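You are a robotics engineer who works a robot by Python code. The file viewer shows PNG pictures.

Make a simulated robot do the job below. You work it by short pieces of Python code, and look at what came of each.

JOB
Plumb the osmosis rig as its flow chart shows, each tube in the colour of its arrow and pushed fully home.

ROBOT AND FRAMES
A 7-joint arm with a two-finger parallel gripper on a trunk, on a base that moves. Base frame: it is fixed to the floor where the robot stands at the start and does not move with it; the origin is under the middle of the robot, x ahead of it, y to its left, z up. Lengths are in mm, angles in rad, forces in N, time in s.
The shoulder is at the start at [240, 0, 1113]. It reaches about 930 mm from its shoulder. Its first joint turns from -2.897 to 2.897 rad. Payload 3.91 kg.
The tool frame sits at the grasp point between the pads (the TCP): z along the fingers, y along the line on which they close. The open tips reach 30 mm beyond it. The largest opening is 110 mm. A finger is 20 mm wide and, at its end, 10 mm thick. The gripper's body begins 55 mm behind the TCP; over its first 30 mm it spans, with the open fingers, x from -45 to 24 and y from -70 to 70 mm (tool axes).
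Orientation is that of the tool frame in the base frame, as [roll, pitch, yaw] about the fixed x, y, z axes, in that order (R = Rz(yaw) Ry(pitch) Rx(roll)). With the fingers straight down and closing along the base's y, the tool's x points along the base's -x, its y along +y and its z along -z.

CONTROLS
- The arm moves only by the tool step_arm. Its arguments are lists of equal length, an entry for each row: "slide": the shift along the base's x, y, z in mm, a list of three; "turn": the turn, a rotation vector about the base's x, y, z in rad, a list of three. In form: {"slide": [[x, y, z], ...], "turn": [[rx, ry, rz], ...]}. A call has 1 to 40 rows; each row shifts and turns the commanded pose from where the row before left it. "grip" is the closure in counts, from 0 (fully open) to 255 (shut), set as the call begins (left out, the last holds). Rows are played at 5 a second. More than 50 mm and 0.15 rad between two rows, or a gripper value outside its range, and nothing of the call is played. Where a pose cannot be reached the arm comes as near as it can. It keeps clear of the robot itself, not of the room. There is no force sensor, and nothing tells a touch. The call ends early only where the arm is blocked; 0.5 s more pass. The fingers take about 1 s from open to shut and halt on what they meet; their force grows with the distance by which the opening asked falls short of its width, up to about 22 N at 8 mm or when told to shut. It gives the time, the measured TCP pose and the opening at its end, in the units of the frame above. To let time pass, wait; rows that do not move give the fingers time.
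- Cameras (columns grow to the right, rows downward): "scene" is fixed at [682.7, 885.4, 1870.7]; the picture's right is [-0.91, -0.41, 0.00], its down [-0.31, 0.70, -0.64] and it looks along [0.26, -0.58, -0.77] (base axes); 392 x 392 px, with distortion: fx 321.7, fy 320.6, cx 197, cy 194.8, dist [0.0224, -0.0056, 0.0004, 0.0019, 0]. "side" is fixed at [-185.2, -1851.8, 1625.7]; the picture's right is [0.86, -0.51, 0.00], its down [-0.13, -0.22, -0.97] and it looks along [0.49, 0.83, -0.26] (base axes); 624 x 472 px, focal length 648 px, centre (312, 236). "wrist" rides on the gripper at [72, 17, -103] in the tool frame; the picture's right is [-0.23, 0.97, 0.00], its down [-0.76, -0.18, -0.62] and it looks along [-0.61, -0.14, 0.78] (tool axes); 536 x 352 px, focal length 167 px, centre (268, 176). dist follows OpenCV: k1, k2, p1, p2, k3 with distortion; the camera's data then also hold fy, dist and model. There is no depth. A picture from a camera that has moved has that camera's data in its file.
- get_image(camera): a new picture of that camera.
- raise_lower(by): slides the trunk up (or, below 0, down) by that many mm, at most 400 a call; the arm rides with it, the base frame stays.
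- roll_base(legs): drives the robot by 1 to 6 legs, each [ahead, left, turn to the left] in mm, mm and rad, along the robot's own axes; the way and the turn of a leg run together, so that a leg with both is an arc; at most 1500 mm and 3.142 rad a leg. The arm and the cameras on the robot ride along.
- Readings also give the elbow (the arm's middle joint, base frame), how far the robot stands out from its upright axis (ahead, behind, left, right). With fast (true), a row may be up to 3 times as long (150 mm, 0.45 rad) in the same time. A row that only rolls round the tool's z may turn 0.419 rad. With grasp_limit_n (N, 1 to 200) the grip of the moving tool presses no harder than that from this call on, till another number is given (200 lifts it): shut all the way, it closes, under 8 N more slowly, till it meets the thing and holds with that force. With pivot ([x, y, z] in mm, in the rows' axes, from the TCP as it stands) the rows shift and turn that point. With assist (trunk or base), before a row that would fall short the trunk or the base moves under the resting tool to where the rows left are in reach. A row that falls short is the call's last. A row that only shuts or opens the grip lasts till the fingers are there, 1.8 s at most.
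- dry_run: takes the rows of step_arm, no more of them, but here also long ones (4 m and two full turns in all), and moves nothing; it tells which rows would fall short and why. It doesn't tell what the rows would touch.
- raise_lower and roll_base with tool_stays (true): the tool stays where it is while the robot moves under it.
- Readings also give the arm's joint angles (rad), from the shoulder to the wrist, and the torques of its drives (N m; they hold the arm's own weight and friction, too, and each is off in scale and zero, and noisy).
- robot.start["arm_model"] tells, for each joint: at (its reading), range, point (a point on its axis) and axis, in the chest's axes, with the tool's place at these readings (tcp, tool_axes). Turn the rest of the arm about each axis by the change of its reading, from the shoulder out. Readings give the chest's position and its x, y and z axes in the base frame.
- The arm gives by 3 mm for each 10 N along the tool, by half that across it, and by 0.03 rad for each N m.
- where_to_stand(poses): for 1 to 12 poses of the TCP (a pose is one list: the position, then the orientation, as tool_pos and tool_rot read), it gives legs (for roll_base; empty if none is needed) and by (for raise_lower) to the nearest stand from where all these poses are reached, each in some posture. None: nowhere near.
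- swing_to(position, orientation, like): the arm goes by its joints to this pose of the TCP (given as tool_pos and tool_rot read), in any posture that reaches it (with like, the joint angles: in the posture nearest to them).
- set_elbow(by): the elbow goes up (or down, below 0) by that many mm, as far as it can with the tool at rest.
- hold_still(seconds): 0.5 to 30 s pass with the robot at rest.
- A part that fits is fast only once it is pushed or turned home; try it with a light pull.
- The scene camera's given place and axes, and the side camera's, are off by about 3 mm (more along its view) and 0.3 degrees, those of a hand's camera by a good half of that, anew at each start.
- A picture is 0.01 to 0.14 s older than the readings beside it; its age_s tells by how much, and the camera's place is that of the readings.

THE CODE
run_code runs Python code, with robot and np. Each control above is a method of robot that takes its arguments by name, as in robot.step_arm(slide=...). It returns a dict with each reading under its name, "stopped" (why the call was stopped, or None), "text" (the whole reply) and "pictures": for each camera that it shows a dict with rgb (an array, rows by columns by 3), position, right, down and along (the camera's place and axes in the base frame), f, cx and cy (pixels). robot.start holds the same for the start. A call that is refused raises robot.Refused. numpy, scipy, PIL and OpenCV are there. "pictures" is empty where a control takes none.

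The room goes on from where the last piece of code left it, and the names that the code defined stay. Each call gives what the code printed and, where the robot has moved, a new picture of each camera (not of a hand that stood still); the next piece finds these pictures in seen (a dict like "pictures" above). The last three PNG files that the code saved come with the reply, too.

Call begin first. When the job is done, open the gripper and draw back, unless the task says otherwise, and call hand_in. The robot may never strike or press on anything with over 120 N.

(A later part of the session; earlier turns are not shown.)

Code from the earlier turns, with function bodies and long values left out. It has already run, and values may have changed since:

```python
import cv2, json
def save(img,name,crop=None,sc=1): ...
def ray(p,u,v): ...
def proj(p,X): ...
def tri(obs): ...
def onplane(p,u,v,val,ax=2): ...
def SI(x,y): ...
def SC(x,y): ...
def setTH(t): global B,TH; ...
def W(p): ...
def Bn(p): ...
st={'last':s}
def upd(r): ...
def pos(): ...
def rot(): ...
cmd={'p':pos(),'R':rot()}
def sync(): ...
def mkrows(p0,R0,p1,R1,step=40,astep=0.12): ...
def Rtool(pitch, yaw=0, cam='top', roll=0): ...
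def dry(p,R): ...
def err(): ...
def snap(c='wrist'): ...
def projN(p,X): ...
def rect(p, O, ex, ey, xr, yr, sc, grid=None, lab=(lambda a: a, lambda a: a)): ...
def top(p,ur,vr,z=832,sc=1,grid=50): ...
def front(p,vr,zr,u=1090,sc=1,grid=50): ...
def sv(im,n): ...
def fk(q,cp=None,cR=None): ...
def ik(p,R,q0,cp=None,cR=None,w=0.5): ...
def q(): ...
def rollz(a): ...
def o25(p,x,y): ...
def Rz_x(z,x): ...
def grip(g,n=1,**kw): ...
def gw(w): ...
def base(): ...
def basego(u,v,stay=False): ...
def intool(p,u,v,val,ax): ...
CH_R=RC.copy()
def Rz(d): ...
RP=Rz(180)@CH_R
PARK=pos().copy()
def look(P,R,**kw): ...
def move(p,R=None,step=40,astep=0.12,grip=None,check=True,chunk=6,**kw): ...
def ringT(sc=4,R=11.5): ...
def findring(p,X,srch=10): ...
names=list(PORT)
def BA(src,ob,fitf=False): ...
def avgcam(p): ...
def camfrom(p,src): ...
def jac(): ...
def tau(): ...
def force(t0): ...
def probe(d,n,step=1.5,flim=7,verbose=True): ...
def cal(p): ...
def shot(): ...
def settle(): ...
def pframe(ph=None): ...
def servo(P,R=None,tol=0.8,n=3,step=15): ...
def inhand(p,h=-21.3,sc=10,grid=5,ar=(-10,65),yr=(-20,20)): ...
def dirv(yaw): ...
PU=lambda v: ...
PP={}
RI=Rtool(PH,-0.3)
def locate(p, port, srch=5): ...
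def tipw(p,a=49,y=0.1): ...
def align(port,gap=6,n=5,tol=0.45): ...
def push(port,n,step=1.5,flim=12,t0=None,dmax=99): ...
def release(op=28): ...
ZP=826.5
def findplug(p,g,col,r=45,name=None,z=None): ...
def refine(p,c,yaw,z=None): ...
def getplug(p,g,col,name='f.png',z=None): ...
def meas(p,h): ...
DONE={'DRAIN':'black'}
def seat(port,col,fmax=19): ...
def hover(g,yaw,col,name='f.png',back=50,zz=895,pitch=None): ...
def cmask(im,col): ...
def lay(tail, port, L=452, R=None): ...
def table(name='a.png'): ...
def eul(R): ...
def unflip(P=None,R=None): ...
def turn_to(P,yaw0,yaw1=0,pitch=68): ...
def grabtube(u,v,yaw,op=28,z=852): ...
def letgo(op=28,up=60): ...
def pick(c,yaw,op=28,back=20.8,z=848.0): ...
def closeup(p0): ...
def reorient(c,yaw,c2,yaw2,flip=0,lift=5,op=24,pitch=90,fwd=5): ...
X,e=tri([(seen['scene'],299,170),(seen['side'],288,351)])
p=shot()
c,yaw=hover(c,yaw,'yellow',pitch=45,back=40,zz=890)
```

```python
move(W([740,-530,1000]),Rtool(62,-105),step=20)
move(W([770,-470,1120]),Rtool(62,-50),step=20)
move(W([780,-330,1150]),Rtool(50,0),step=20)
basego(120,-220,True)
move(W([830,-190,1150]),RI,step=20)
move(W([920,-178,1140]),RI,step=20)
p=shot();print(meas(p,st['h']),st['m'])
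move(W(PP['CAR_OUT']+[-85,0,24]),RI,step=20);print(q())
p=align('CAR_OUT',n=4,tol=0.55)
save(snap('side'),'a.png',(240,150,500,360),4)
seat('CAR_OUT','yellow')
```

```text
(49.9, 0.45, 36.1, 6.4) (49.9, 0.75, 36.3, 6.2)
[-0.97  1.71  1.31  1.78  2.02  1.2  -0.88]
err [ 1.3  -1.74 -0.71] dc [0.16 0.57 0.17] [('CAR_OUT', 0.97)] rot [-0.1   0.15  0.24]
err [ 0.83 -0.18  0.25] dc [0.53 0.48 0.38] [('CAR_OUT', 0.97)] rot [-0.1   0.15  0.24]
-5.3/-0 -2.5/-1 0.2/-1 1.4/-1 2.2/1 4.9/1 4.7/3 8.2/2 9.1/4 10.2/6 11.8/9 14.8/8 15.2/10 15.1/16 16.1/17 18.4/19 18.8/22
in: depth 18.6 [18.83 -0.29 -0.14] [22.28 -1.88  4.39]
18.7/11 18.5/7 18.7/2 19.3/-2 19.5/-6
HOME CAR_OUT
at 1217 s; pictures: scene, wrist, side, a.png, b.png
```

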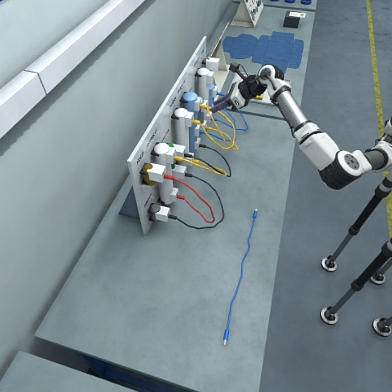

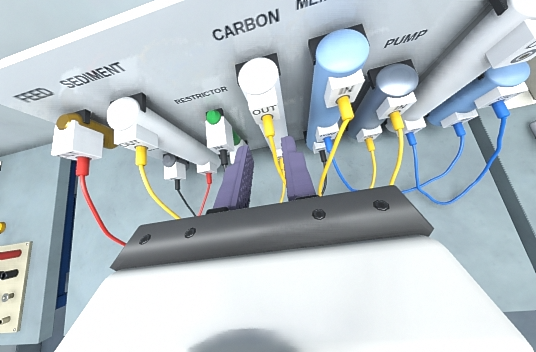

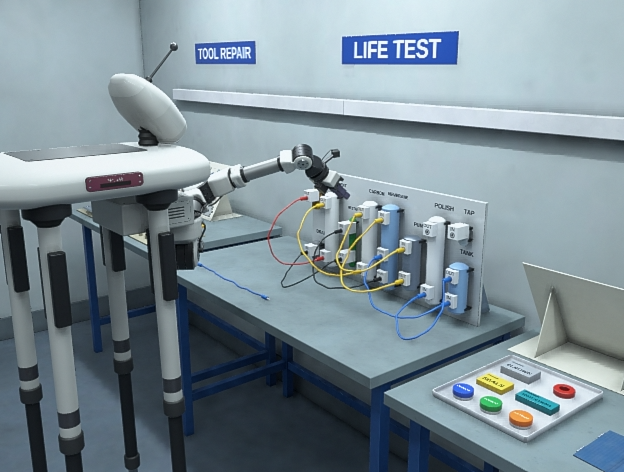

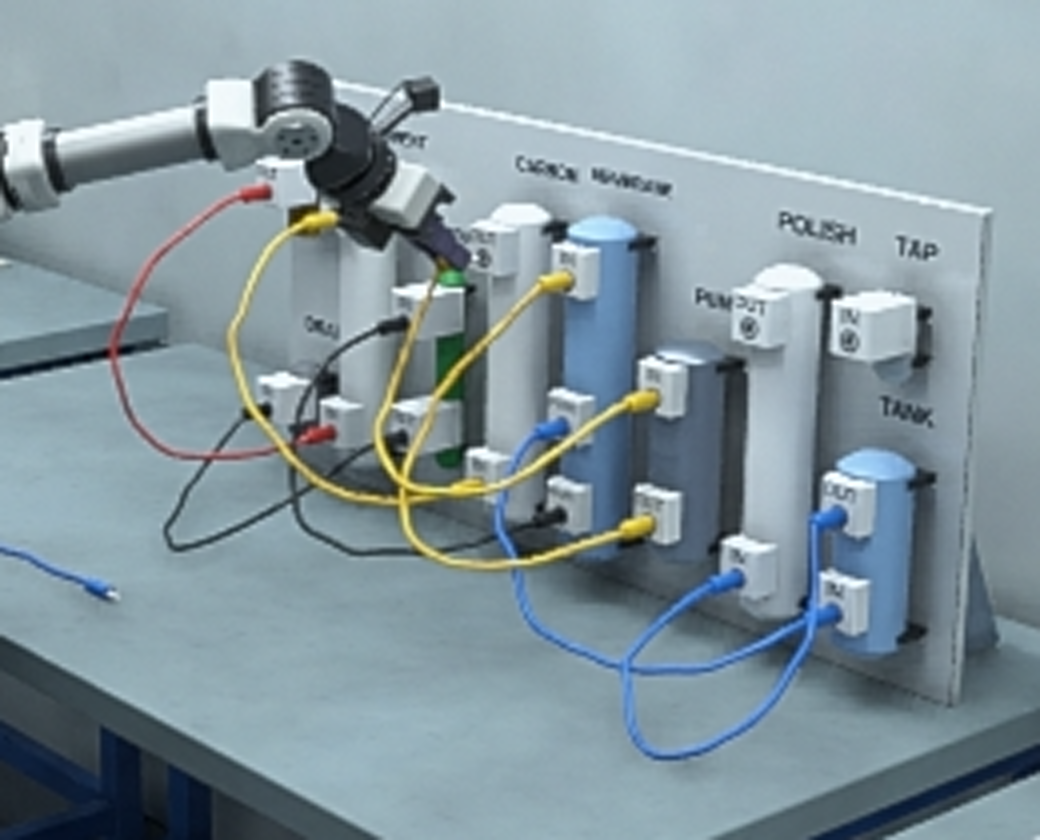

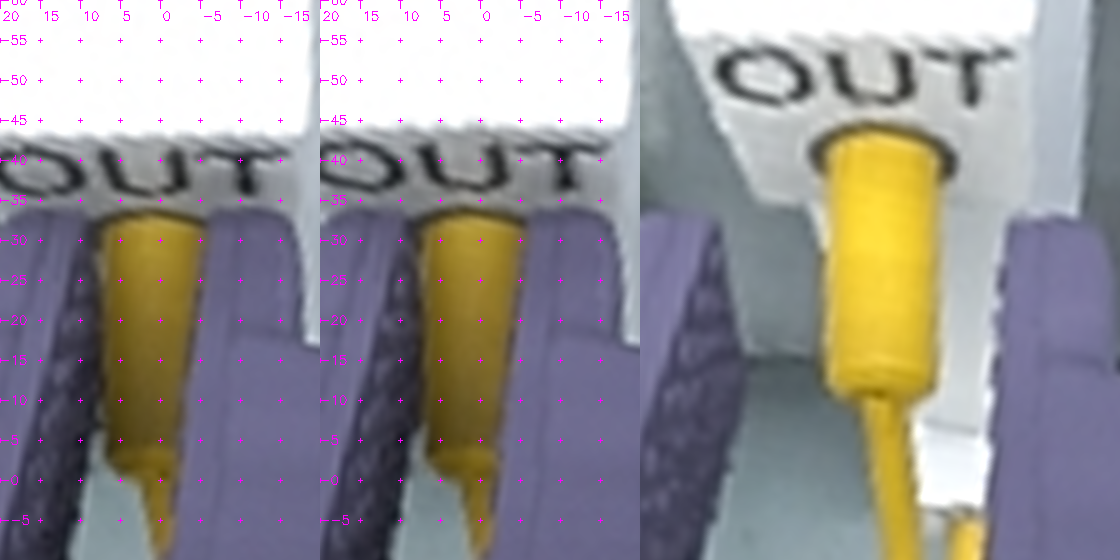

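```python
move(W([840,-150,1230]),Rtool(55,0))
basego(90,20)
move(W([770,30,1060]),Rtool(65,-90))
c,yaw=hover((780,-18),-90,'blue');print(q())
pk=pick(c,yaw)
```

```text
elbow raised [413.2, 417.9, 1056.0] [-1.26  1.4   1.66  1.9   1.07  1.12  1.11]
plug [781.09 -19.96] yaw -90.6 area 498
refined [781.08 -20.86 -90.32] score 451
[-1.26  1.4   1.65  1.9   1.08  1.13  1.11]
elbow raised [460.1, 409.1, 1140.8] [-1.13  1.6   1.98  1.85  0.69  0.78  1.45]
refined [780.68 -21.47 -90.3 ] score 475
width 12.5 z 847.8303879667076 847.8792323278594
h -21.35 [(51.4, -0.15, 37.9, 6.2), (51.5, 0.25, 38.0, 5.8), (51.5, 0.25, 38.0, 6.0)]
at 1236 s; pictures: scene, wrist, side, f.png, a.png
```

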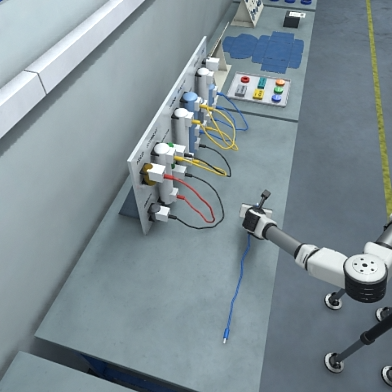

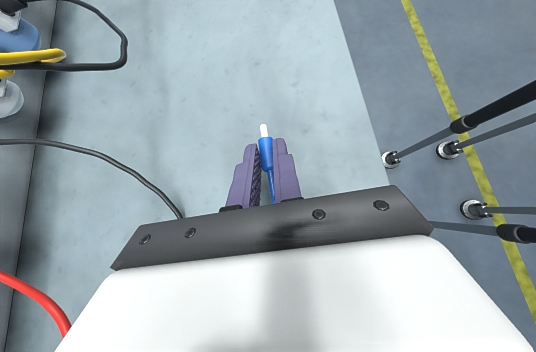

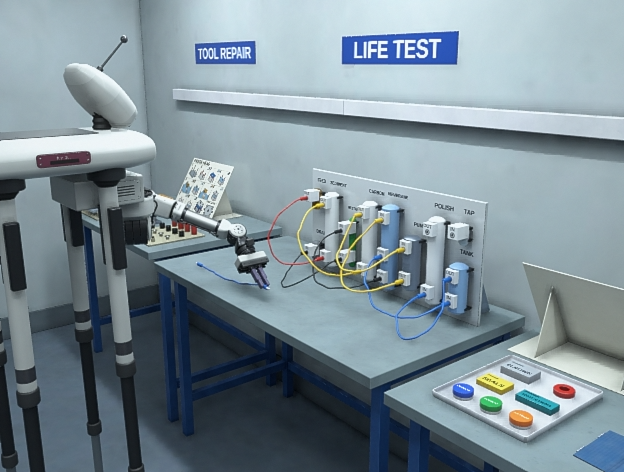

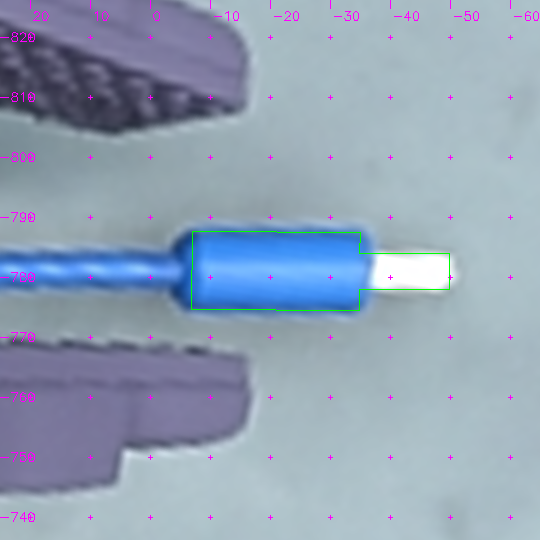

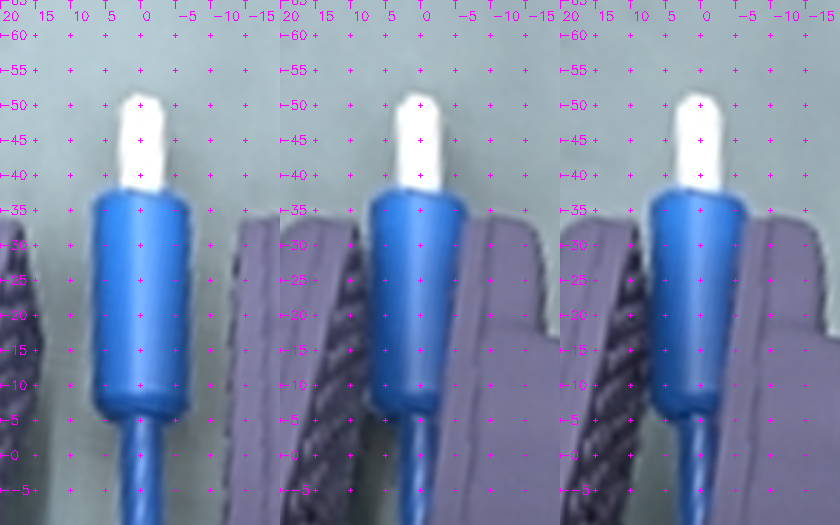

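```python
move(W([785,-120,1100]),Rtool(60,-90),step=20)
basego(100,-380)
print(Bn(pos()))
move(W([900,-570,1160]),Rtool(58,-60),step=20)
move(W([985,-585,1160]),Rtool(50,-25),step=20)
move(W([995,-586,1155]),RI,step=20)
basego(160,-450,True)
p=shot();print(meas(p,st['h']),st['m'])
move(W(PP['TAP']+[-85,0,24]),RI,step=20);print(q())
p=align('TAP',n=4,tol=0.55)
sv(inhand(p,st['h'],ar=(-10,80),sc=7),'a.png')
```

```text
[ 794.99 -530.54 1100.1 ]
(51.5, -1.05, 37.5, 9.8) (51.5, 0.25, 38.0, 6.0)
[-0.65  1.88  1.39  1.85  2.05  1.35 -1.27]
err [-0.58  0.04 -0.98] dc [ 0.75 -0.18  0.34] [('POL_OUT', 0.94), ('TAP', 0.93)] rot [ 0.06 -0.25 -0.09]
err [ 0.    0.15 -0.24] dc [ 0.58 -0.77  0.31] [('POL_OUT', 0.94), ('TAP', 0.96)] rot [ 0.06 -0.25 -0.09]
at 1257 s; pictures: scene, wrist, side, a.png
```

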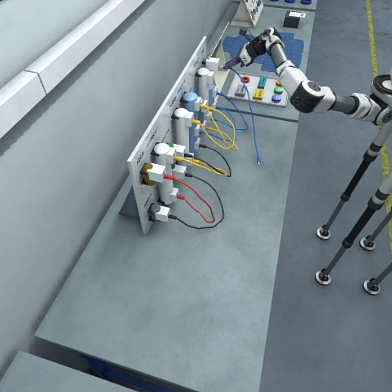

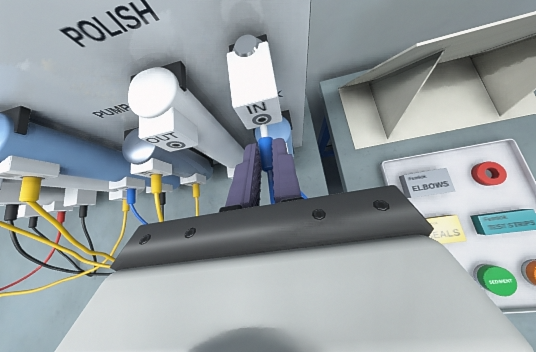

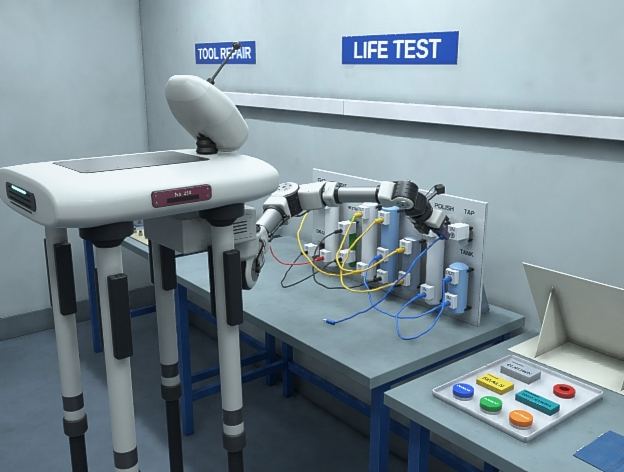

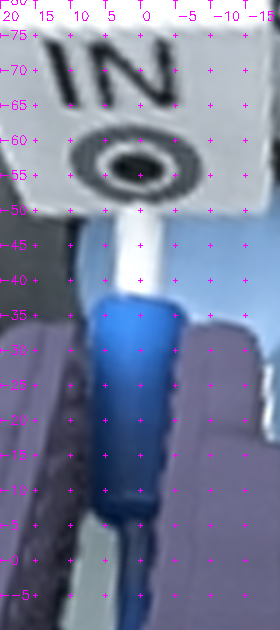

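```python
if seat('TAP','blue'):
    move(W([830,-560,1230]),Rtool(55,0))
    basego(90,-480,True)
    move(W([740,-450,1100]),Rtool(65,30))
    move(W([760,-390,980]),Rtool(68,60));settle();p=shot();print(q())
    sv(top(p,(680,920),(-480,-240),z=ZP,sc=3.5,grid=20),'a.png')
```

```text
-4.3/0 -1.1/1 0.9/2 1.3/1 3.1/1 5.1/2 5.6/6 7.9/4 9.2/6 10.9/9 11.2/10 14.0/11 15.0/10 14.9/14 15.3/20
in: depth 15.1 [15.34  0.02 -0.67] [19.84 -2.32  2.05]
14.8/9 14.9/4 15.0/2 15.0/0 15.8/-5
HOME TAP
[-1.12  1.78  1.54  2.19  1.71  1.67 -2.08]
at 1280 s; pictures: scene, wrist, side, b.png, a.png
```

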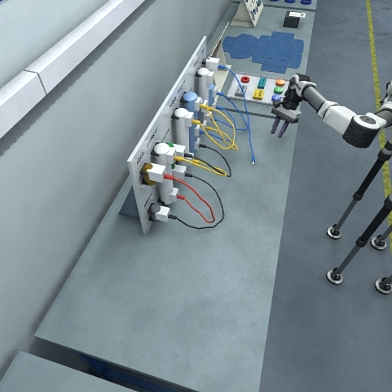

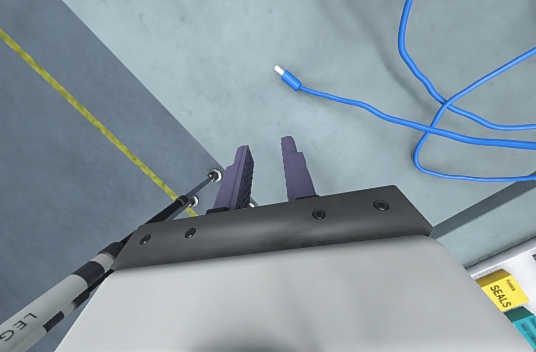

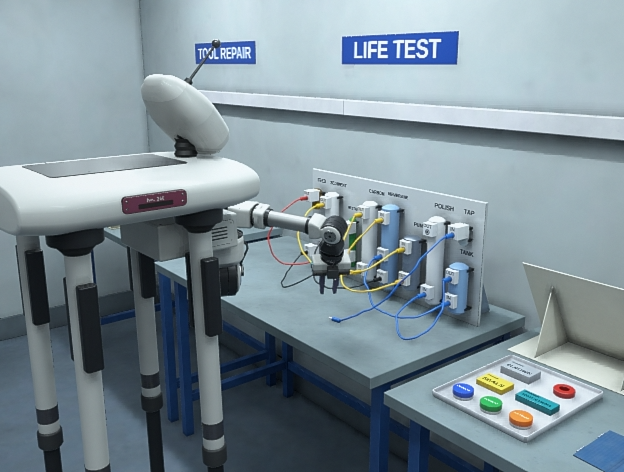

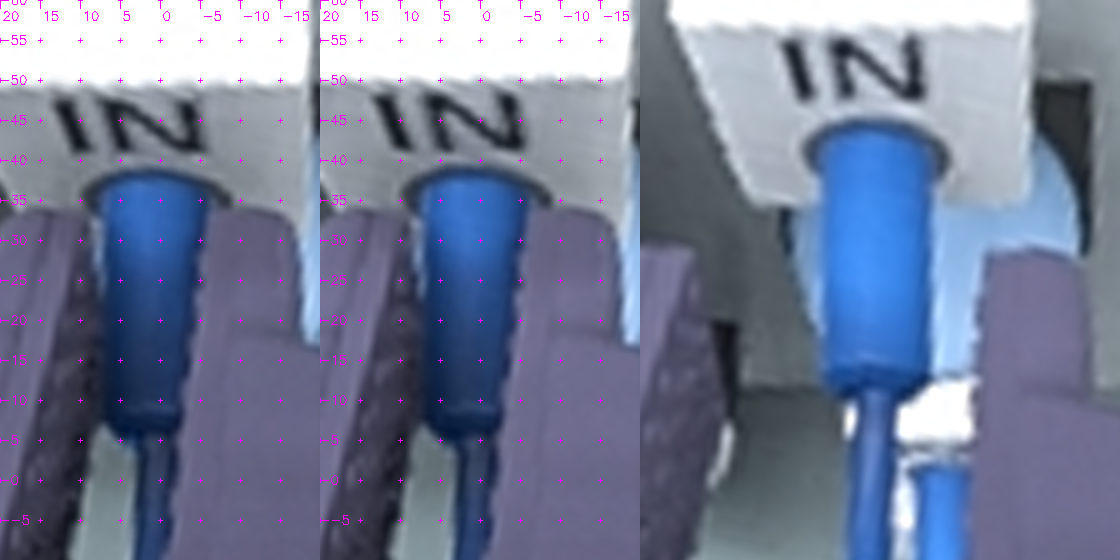

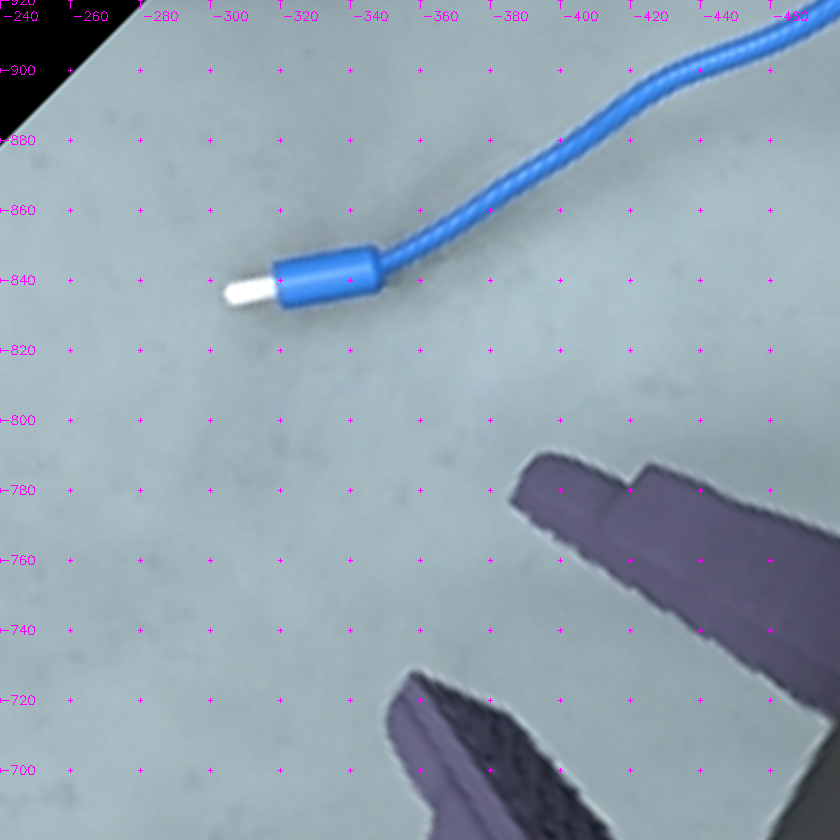

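```python
c,yaw=getplug(p,(841,-334),'blue')
move(W([800,-380,930]),Rtool(60,90))
c,yaw=hover(c,yaw,'blue',pitch=42,back=35,zz=880);print(q())
pk=pick(c,yaw)
```

```text
plug [ 841.34 -334.75] yaw 100.5 area 497
refined [ 840.87 -333.09  100.03] score 470
plug [ 840.   -332.98] yaw 100.3 area 478
refined [ 840.02 -332.29  100.62] score 468
[-0.59  1.79  2.07  1.6   1.74  1.83 -2.67]
refined [ 839.69 -332.62  100.49] score 474
width 12.3 z 848.5404998745034 848.4875425555379
h -22.01 [(50.9, -0.25, 38.0, 5.6), (51.0, 0.8, 37.4, 5.9), (50.9, 0.85, 37.4, 6.0)]
at 1289 s; pictures: scene, wrist, side, f.png, a.png
```

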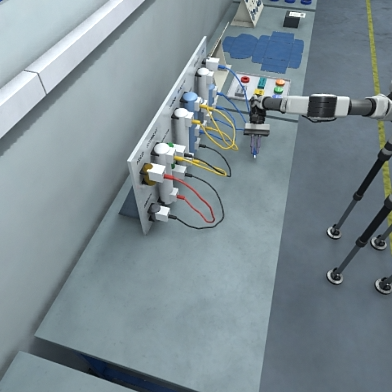

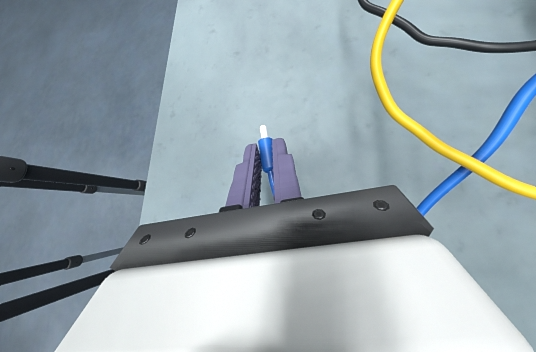

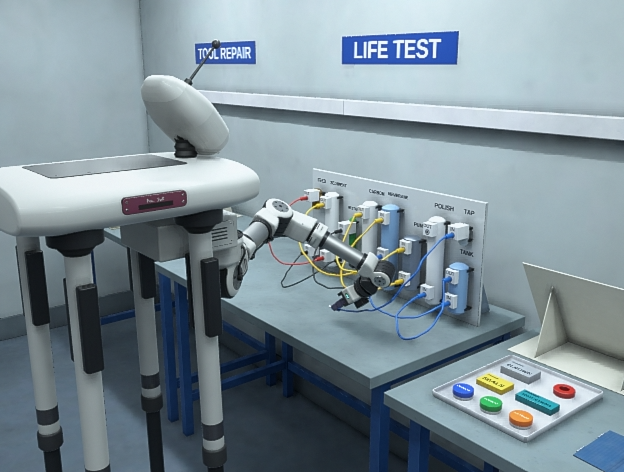

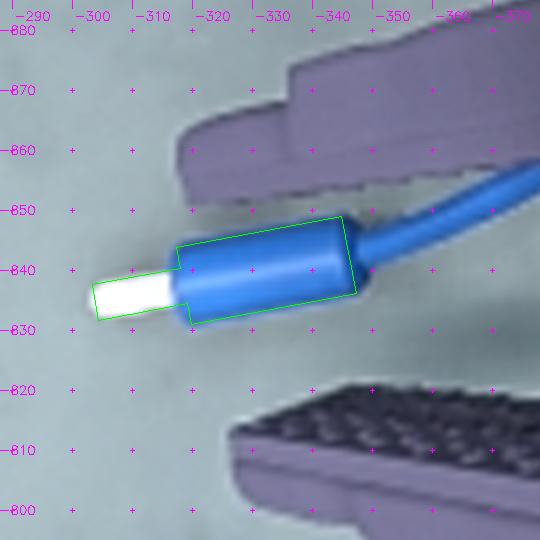

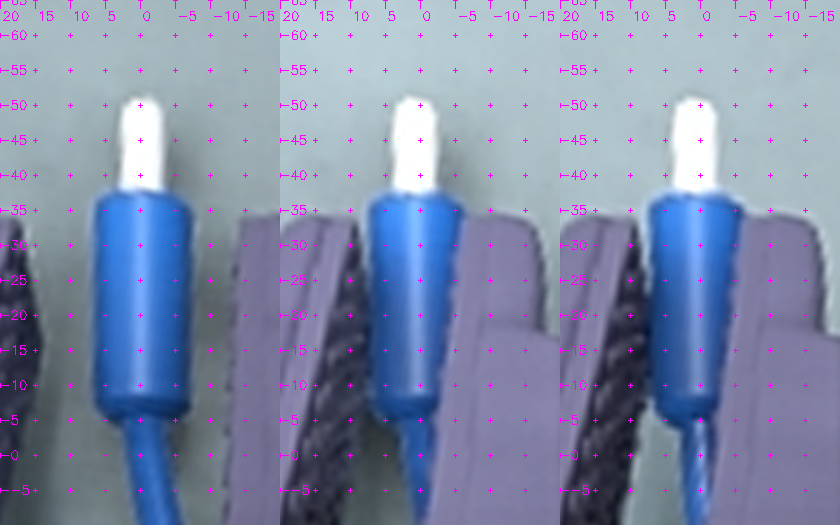

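```python
move(W([800,-400,960]),Rtool(50,80),step=20)
move(W([790,-450,1080]),Rtool(48,20),step=20)
move(W([850,-475,1140]),RI,step=20)
basego(150,-420,True)
move(W([930,-483,1140]),RI,step=20)
p=shot();print(meas(p,st['h']),st['m'])
move(W(PP['POL_OUT']+[-85,0,24]),RI,step=20);print(q())
p=align('POL_OUT',n=4,tol=0.55)
save(snap('side'),'a.png',(240,150,500,360),4)
if seat('POL_OUT','blue'):
    move(W([830,-450,1250]),Rtool(45,0))
print(DONE,len(DONE))
```

```text
(50.8, -0.04, 37.1, 7.8) (50.9, 0.85, 37.4, 6.0)
[-0.81  1.86  1.4   1.88  2.03  1.25 -1.19]
err [ 0.05  0.53 -0.39] dc [ 0.54 -0.56  0.25] [('POL_OUT', 0.96)] rot [-0.1  -0.13  0.01]
-4.7/0 -2.3/1 0.3/1 2.0/0 3.3/1 4.2/2 5.9/5 7.4/3 8.8/4 9.6/7 10.4/9 13.0/10 16.0/11 16.0/15 15.6/19 16.6/21
in: depth 16.1 [16.64  0.03 -0.95] [20.78 -2.52  2.32]
16.4/9 16.5/6 15.9/3 16.9/-2 16.8/-5 15.5/-10
HOME POL_OUT
{'DRAIN': 'black', 'RES_OUT': 'black', 'RES_IN': 'black', 'WASTE': 'black', 'FEED': 'red', 'SED_IN': 'red', 'CAR_IN': 'yellow', 'SED_OUT': 'yellow', 'TANK_IN': 'blue', 'PURE': 'blue', 'POL_IN': 'blue', 'TANK_OUT': 'blue', 'PUMP_OUT': 'yellow', 'MEM_IN': 'yellow', 'PUMP_IN': 'yellow', 'CAR_OUT': 'yellow', 'TAP': 'blue', 'POL_OUT': 'blue'} 18
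at 1318 s; pictures: scene, wrist, side, a.png, b.png
```

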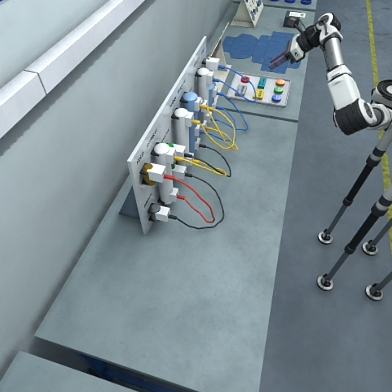

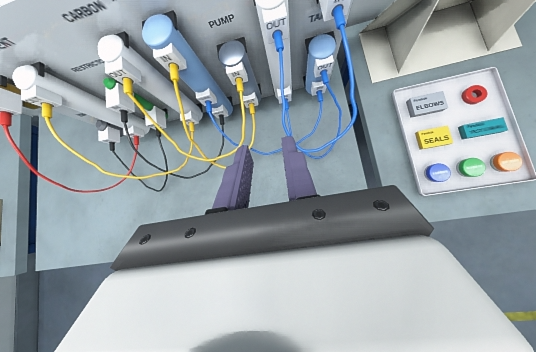

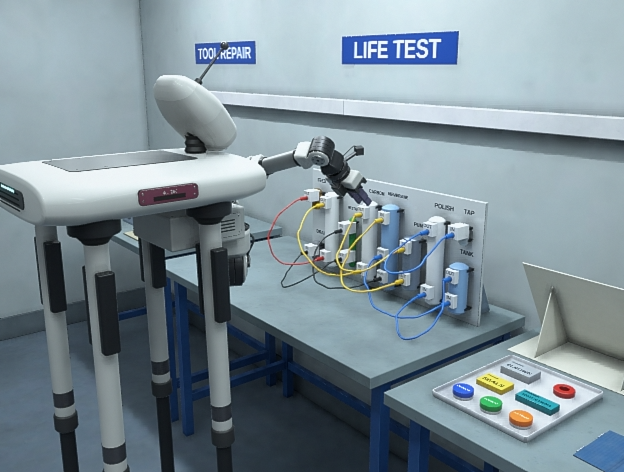

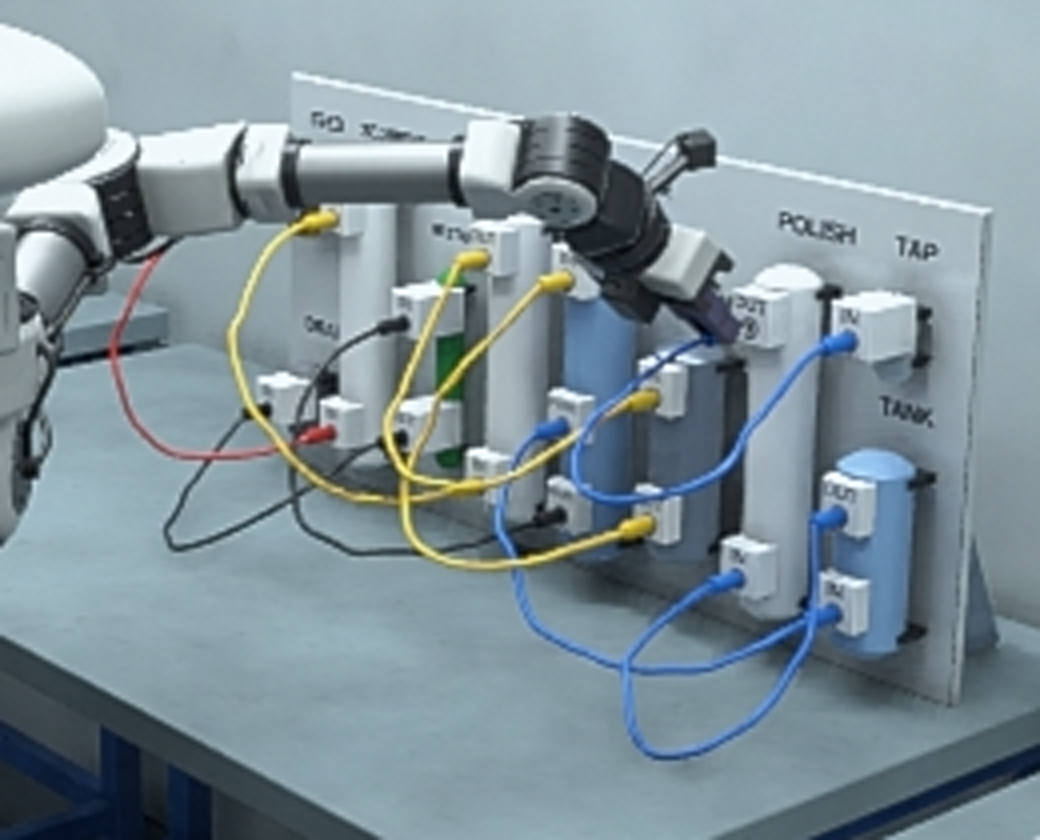

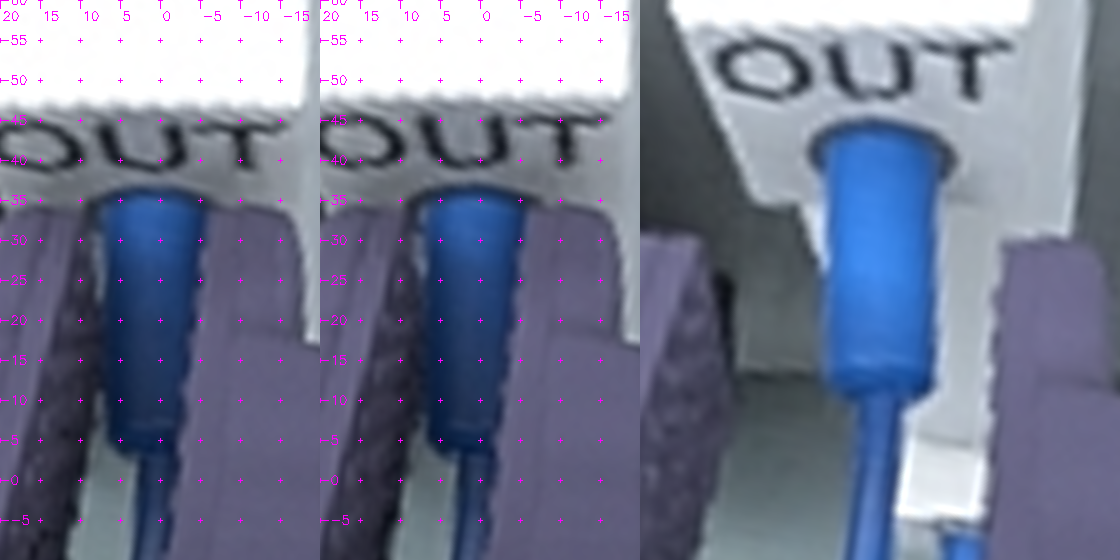

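```python
grip(0,1)
FV=[]
basego(150,-420,True)
for v in (-530,-330):
    move(W([940,v,1200]),Rtool(35,0));settle();FV.append(shot())
basego(150,-100)
for v in (-120,85):
    move(W([940,v,1200]),Rtool(35,0));settle();FV.append(shot())
def plugtile(p,n,sc=4):
    im=top(p,(PP[n][0]-45,PP[n][0]+15),(PP[n][1]-20,PP[n][1]+20),z=PP[n][2],sc=sc,grid=None)
    for d in (0,-28): cv2.line(im,(0,int((15-d)*sc)),(25,int((15-d)*sc)),(0,255,0),1)
    cv2.putText(im,n,(2,12),0,0.45,(255,0,255),1);return im
def best(n,views): return min(views,key=lambda p:abs(abs(Bn(p['position'])[1]-PP[n][1])-40))
T=[plugtile(best(n,FV),n) for n in names]
sv(np.vstack([np.hstack(T[:9]),np.hstack(T[9:])]),'a.png')
move(W([780,-100,1300]),Rtool(55,0));settle();p=shot()
save(p,'b.png',(60,0,536,220),3)
save(snap('side'),'c.png',(240,150,500,360),4)
```

```text
at 1334 s; pictures: scene, wrist, side, a.png, b.png, c.png
```

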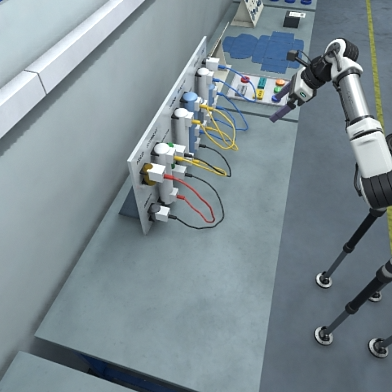

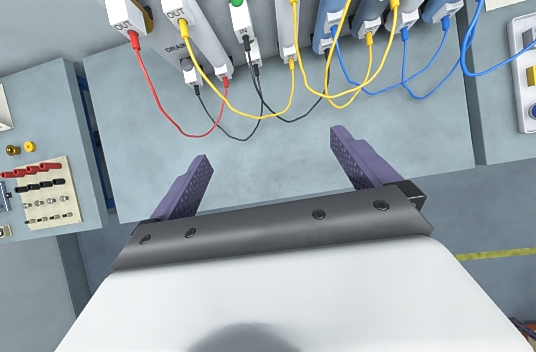

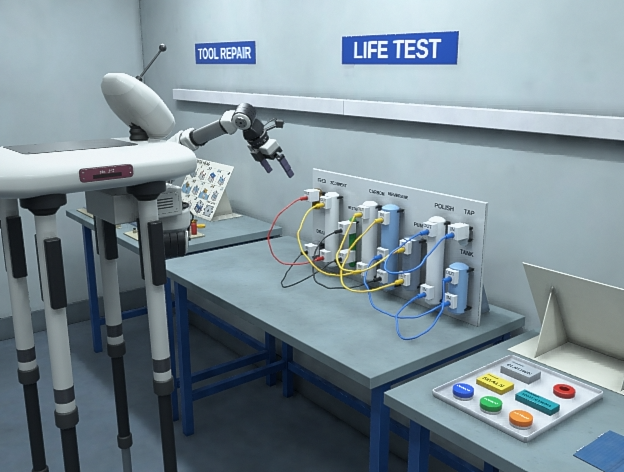

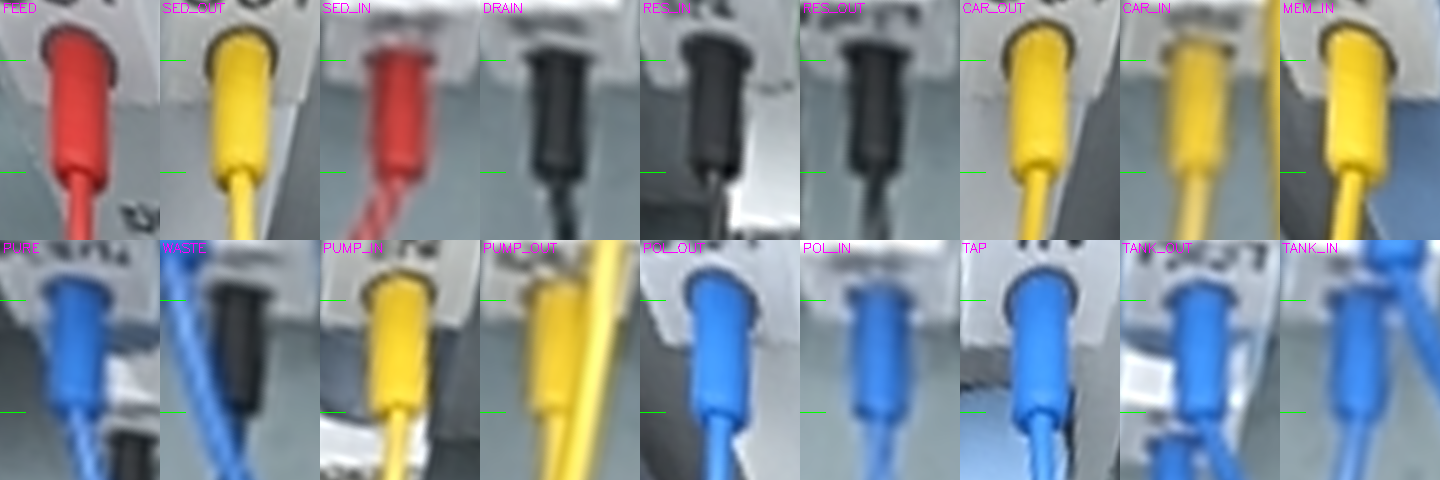

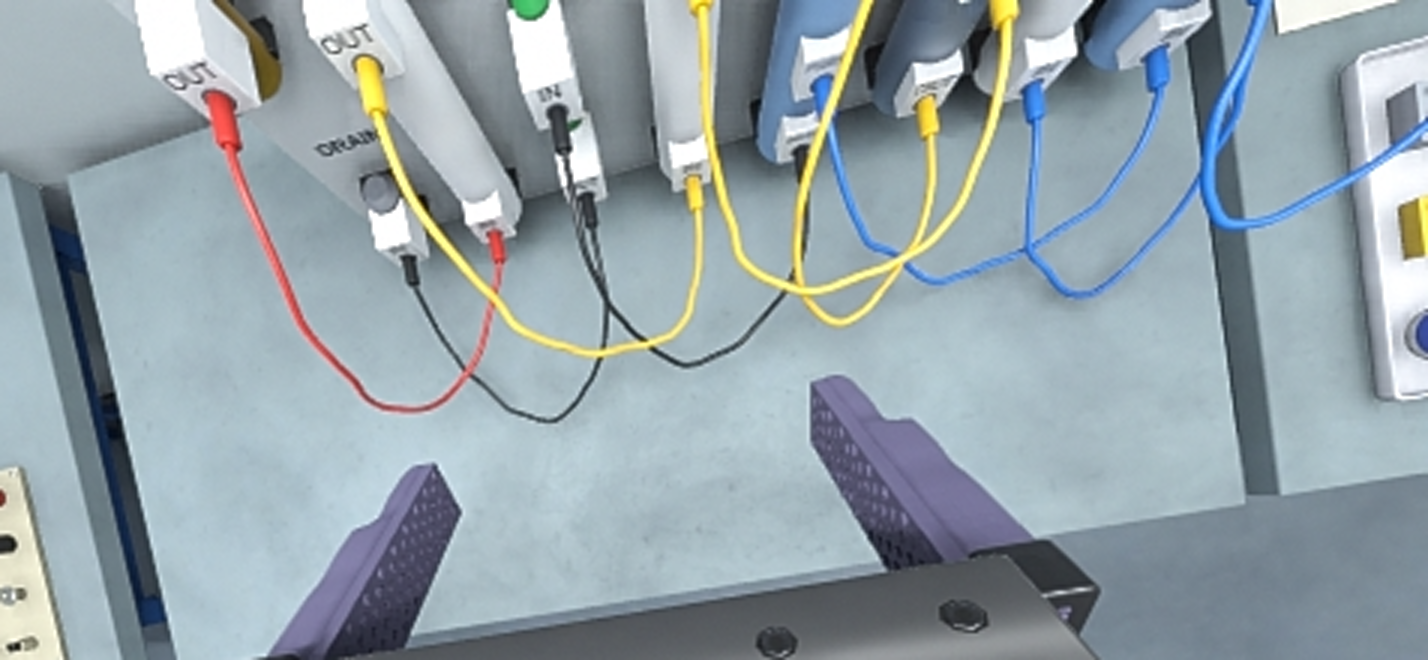

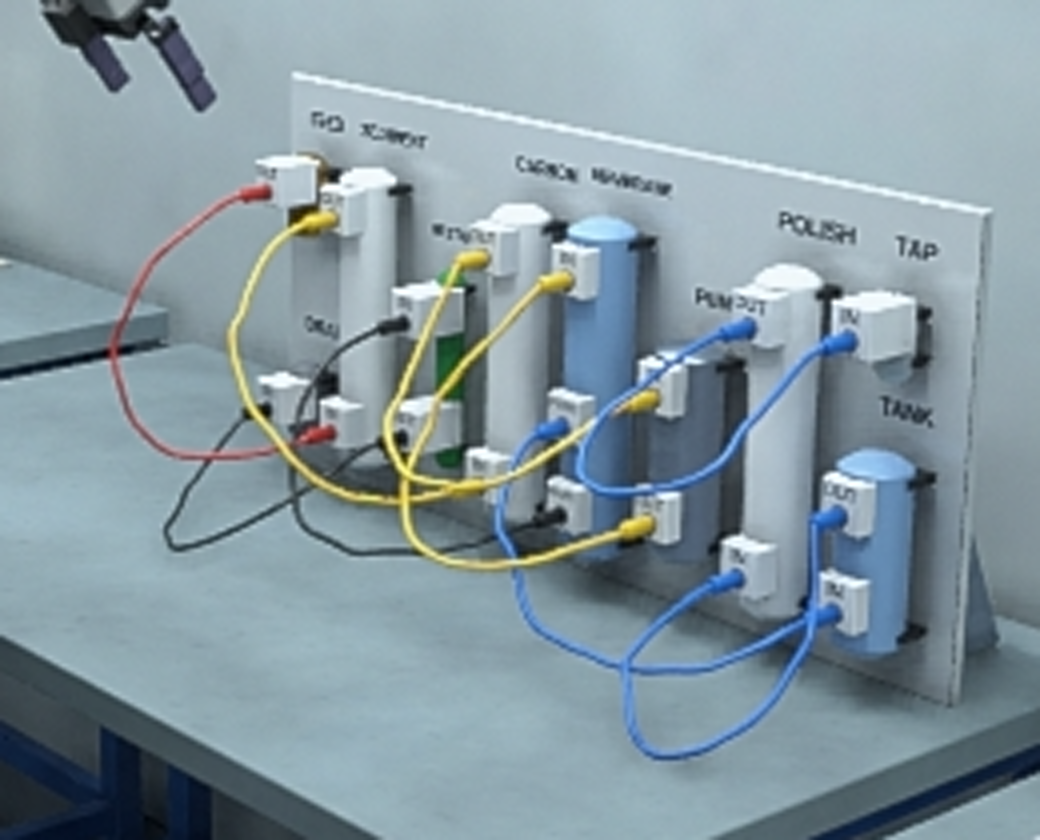

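```python
move(W([800,-100,1250]),Rtool(58,0),grip=gw(45))
basego(150,-960)
r=upd(robot.raise_lower(by=40,tool_stays=True));sync()
move(W([950,-990,1220]),Rtool(60,0))
basego(240,-960,True)
move(W([1060,-990,1190]),RP);print(q())
move(PARK-RP[:,2]*62,RP,step=20);settle();p=shot();print(err(),q())
save(p,'a.png',None,2.5)
```

```text
[-0.82  1.91  1.31  1.72  1.62  1.46 -2.51]
(array([-1.93,  1.31, -0.19]), array([-0.  ,  0.17,  0.07])) [-0.67  1.78  1.47  1.49  1.75  1.33 -2.42]
at 1353 s; pictures: scene, wrist, side, a.png
```

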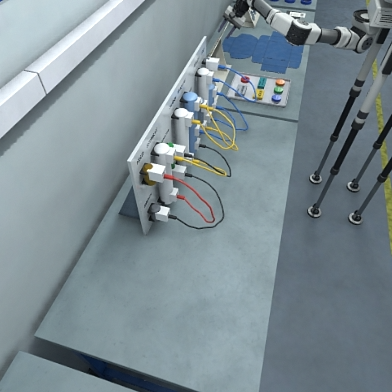

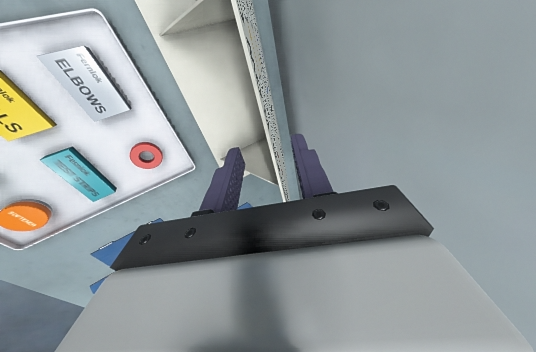

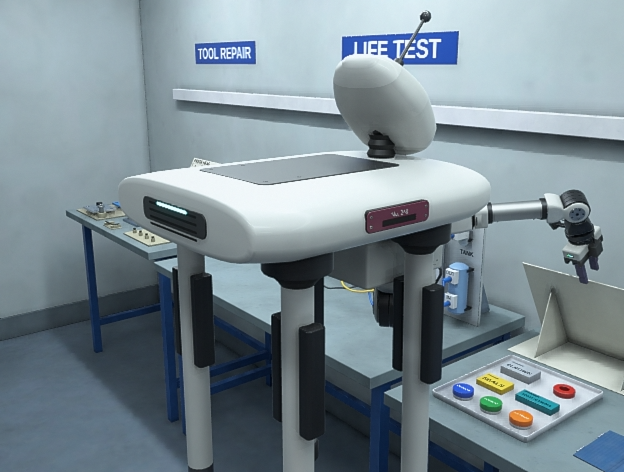

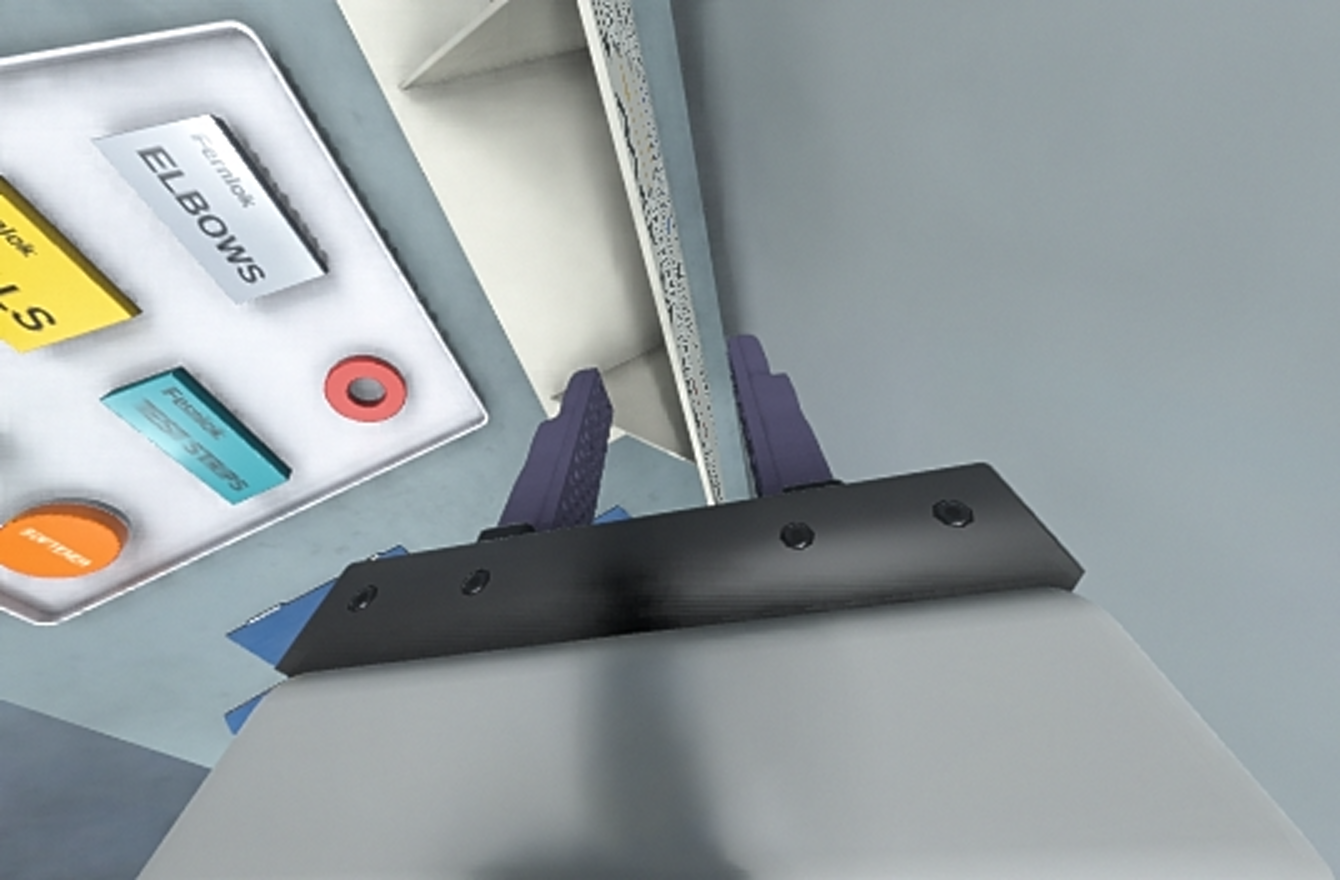

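```python
p0=servo(Bn(PARK),RP,tol=1,step=12);print(Bn(p0['tp']))
print(grip(255,8));G0=Bn(shot()['tp']);print(G0)
move(cmd['p']+[0,0,20],step=6)
move(W([1150,-990,1190]),RP,step=20)
basego(170,-990)
move(W([950,-990,1190]),RP,step=20)
basego(20,-990)
move(W([780,-945,1190]),RP,step=20);print(q())
move(W([730,-945,1165]),Rz(90)@CH_R,astep=0.08);print(q())
move(W([704,-945,1140]),CH_R,astep=0.08);print(q(),st['last']['gripper_width'])
basego(20,-130)
print(base(),Bn(pos()))
```

```text
[1173.39 -992.77 1053.97]
2.6
[1173.43 -992.6  1054.19]
[-1.11  1.86  1.2   1.93  1.57  1.46 -2.45]
[-1.05  1.53  1.04  1.72  1.11  1.74 -0.79]
[-0.85  1.95  1.56  1.52  0.84  2.01  0.83] 2.6
(np.float64(18.950530095058667), np.float64(-138.5866422463445), 0.01899999999999999) [ 704.06  -95.45 1142.4 ]
at 1387 s; pictures: scene, wrist, side
```

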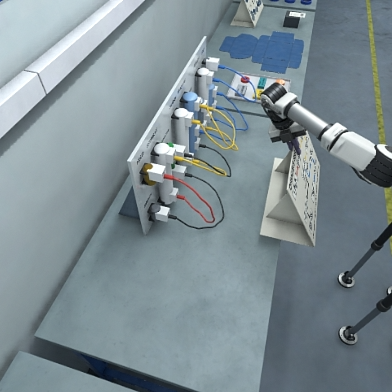

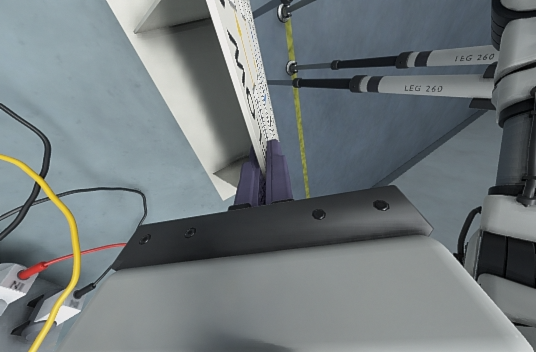

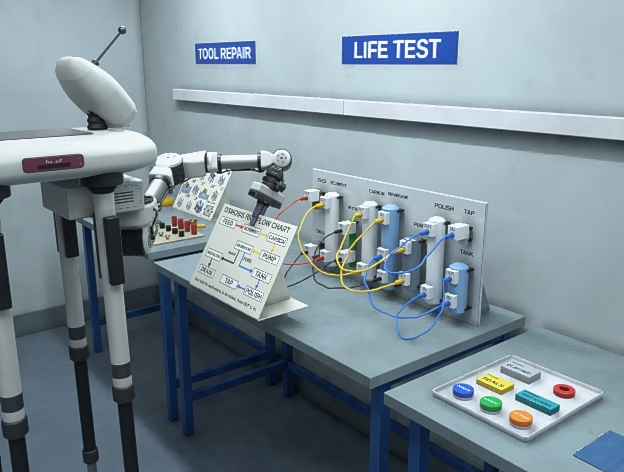

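```python
basego(130,-135)
move(W([820,-91,1110]),CH_R,step=15)
basego(255,-135,True);print(base(),q())
move(W([825,-91,1084]),CH_R,step=10);settle()
o=probe([0,0,-1],12,step=1.5,flim=3.5)
```

```text
(np.float64(253.09932499124156), np.float64(-140.38159312736803), 0.02099999999999999) [-1.15  1.95  1.46  2.    0.77  1.85  0.68]
[ 825.   -91.  1082.5] [ 827.9   -90.52 1082.7 ] [ 0.04 -0.64 -0.18]
[ 825.  -91. 1081.] [ 826.78  -90.56 1081.4 ] [-0.15 -0.22  0.2 ]
[ 825.   -91.  1079.5] [ 827.12  -91.01 1077.6 ] [ 1.03 -0.59  1.51]
[ 825.  -91. 1078.] [ 826.62  -92.46 1078.7 ] [ 0.07 -0.58  0.65]
[ 825.   -91.  1076.5] [ 826.57  -90.63 1076.1 ] [-0.04 -0.71 -0.44]
[ 825.  -91. 1075.] [ 827.04  -91.61 1075.7 ] [ 0.15 -0.51 -0.06]
[ 825.   -91.  1073.5] [ 827.14  -91.62 1075.4 ] [ 0.61 -0.34 -0.96]
[ 825.  -91. 1072.] [ 827.14  -91.62 1075.4 ] [-0.35 -0.14 -7.59]
at 1398 s; pictures: scene, wrist, side
```

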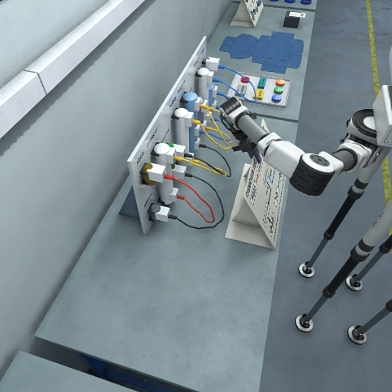

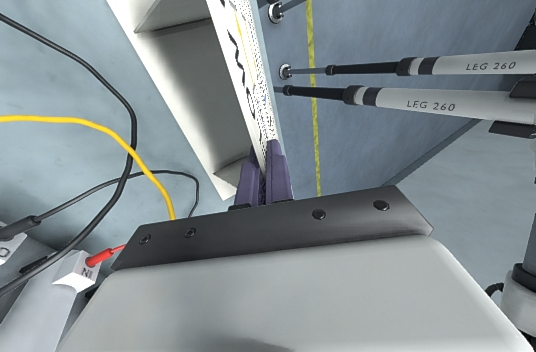

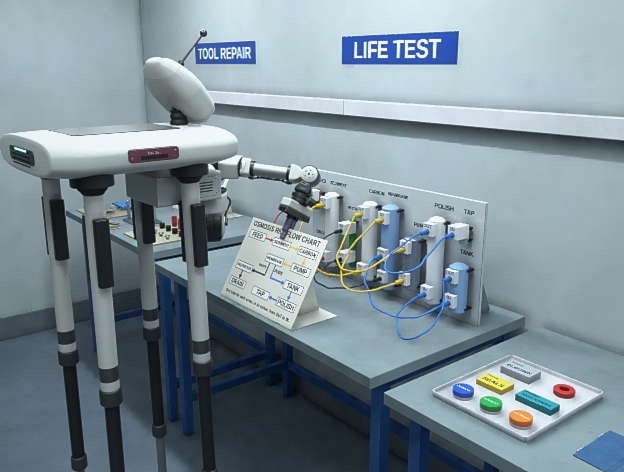

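```python
move(W([825,-91,1076]),step=4);t0=tau();ims=[]
for u in (850,875,900,920):
    move(W([u,-91,1076]),step=5);p=shot();print(Bn(pos()),force(t0),st['last']['gripper_width']);ims.append(p['rgb'][0:260,0:330])
save(np.vstack([np.hstack(ims[:2]),np.hstack(ims[2:])]),'a.png',None,2)
save(snap('scene'),'b.png',(120,90,300,270),5)
```

```text
[ 852.58  -90.89 1073.7 ] [ 0.51 -0.1  -0.37] 2.6
[ 876.44  -92.06 1076.3 ] [ 1.86 -0.11  1.01] 2.6
[ 902.8   -89.03 1075.4 ] [2.77 0.44 1.83] 2.6
[ 922.25  -89.29 1075.8 ] [2.86 0.34 2.46] 2.6
at 1404 s; pictures: scene, wrist, side, a.png, b.png
```

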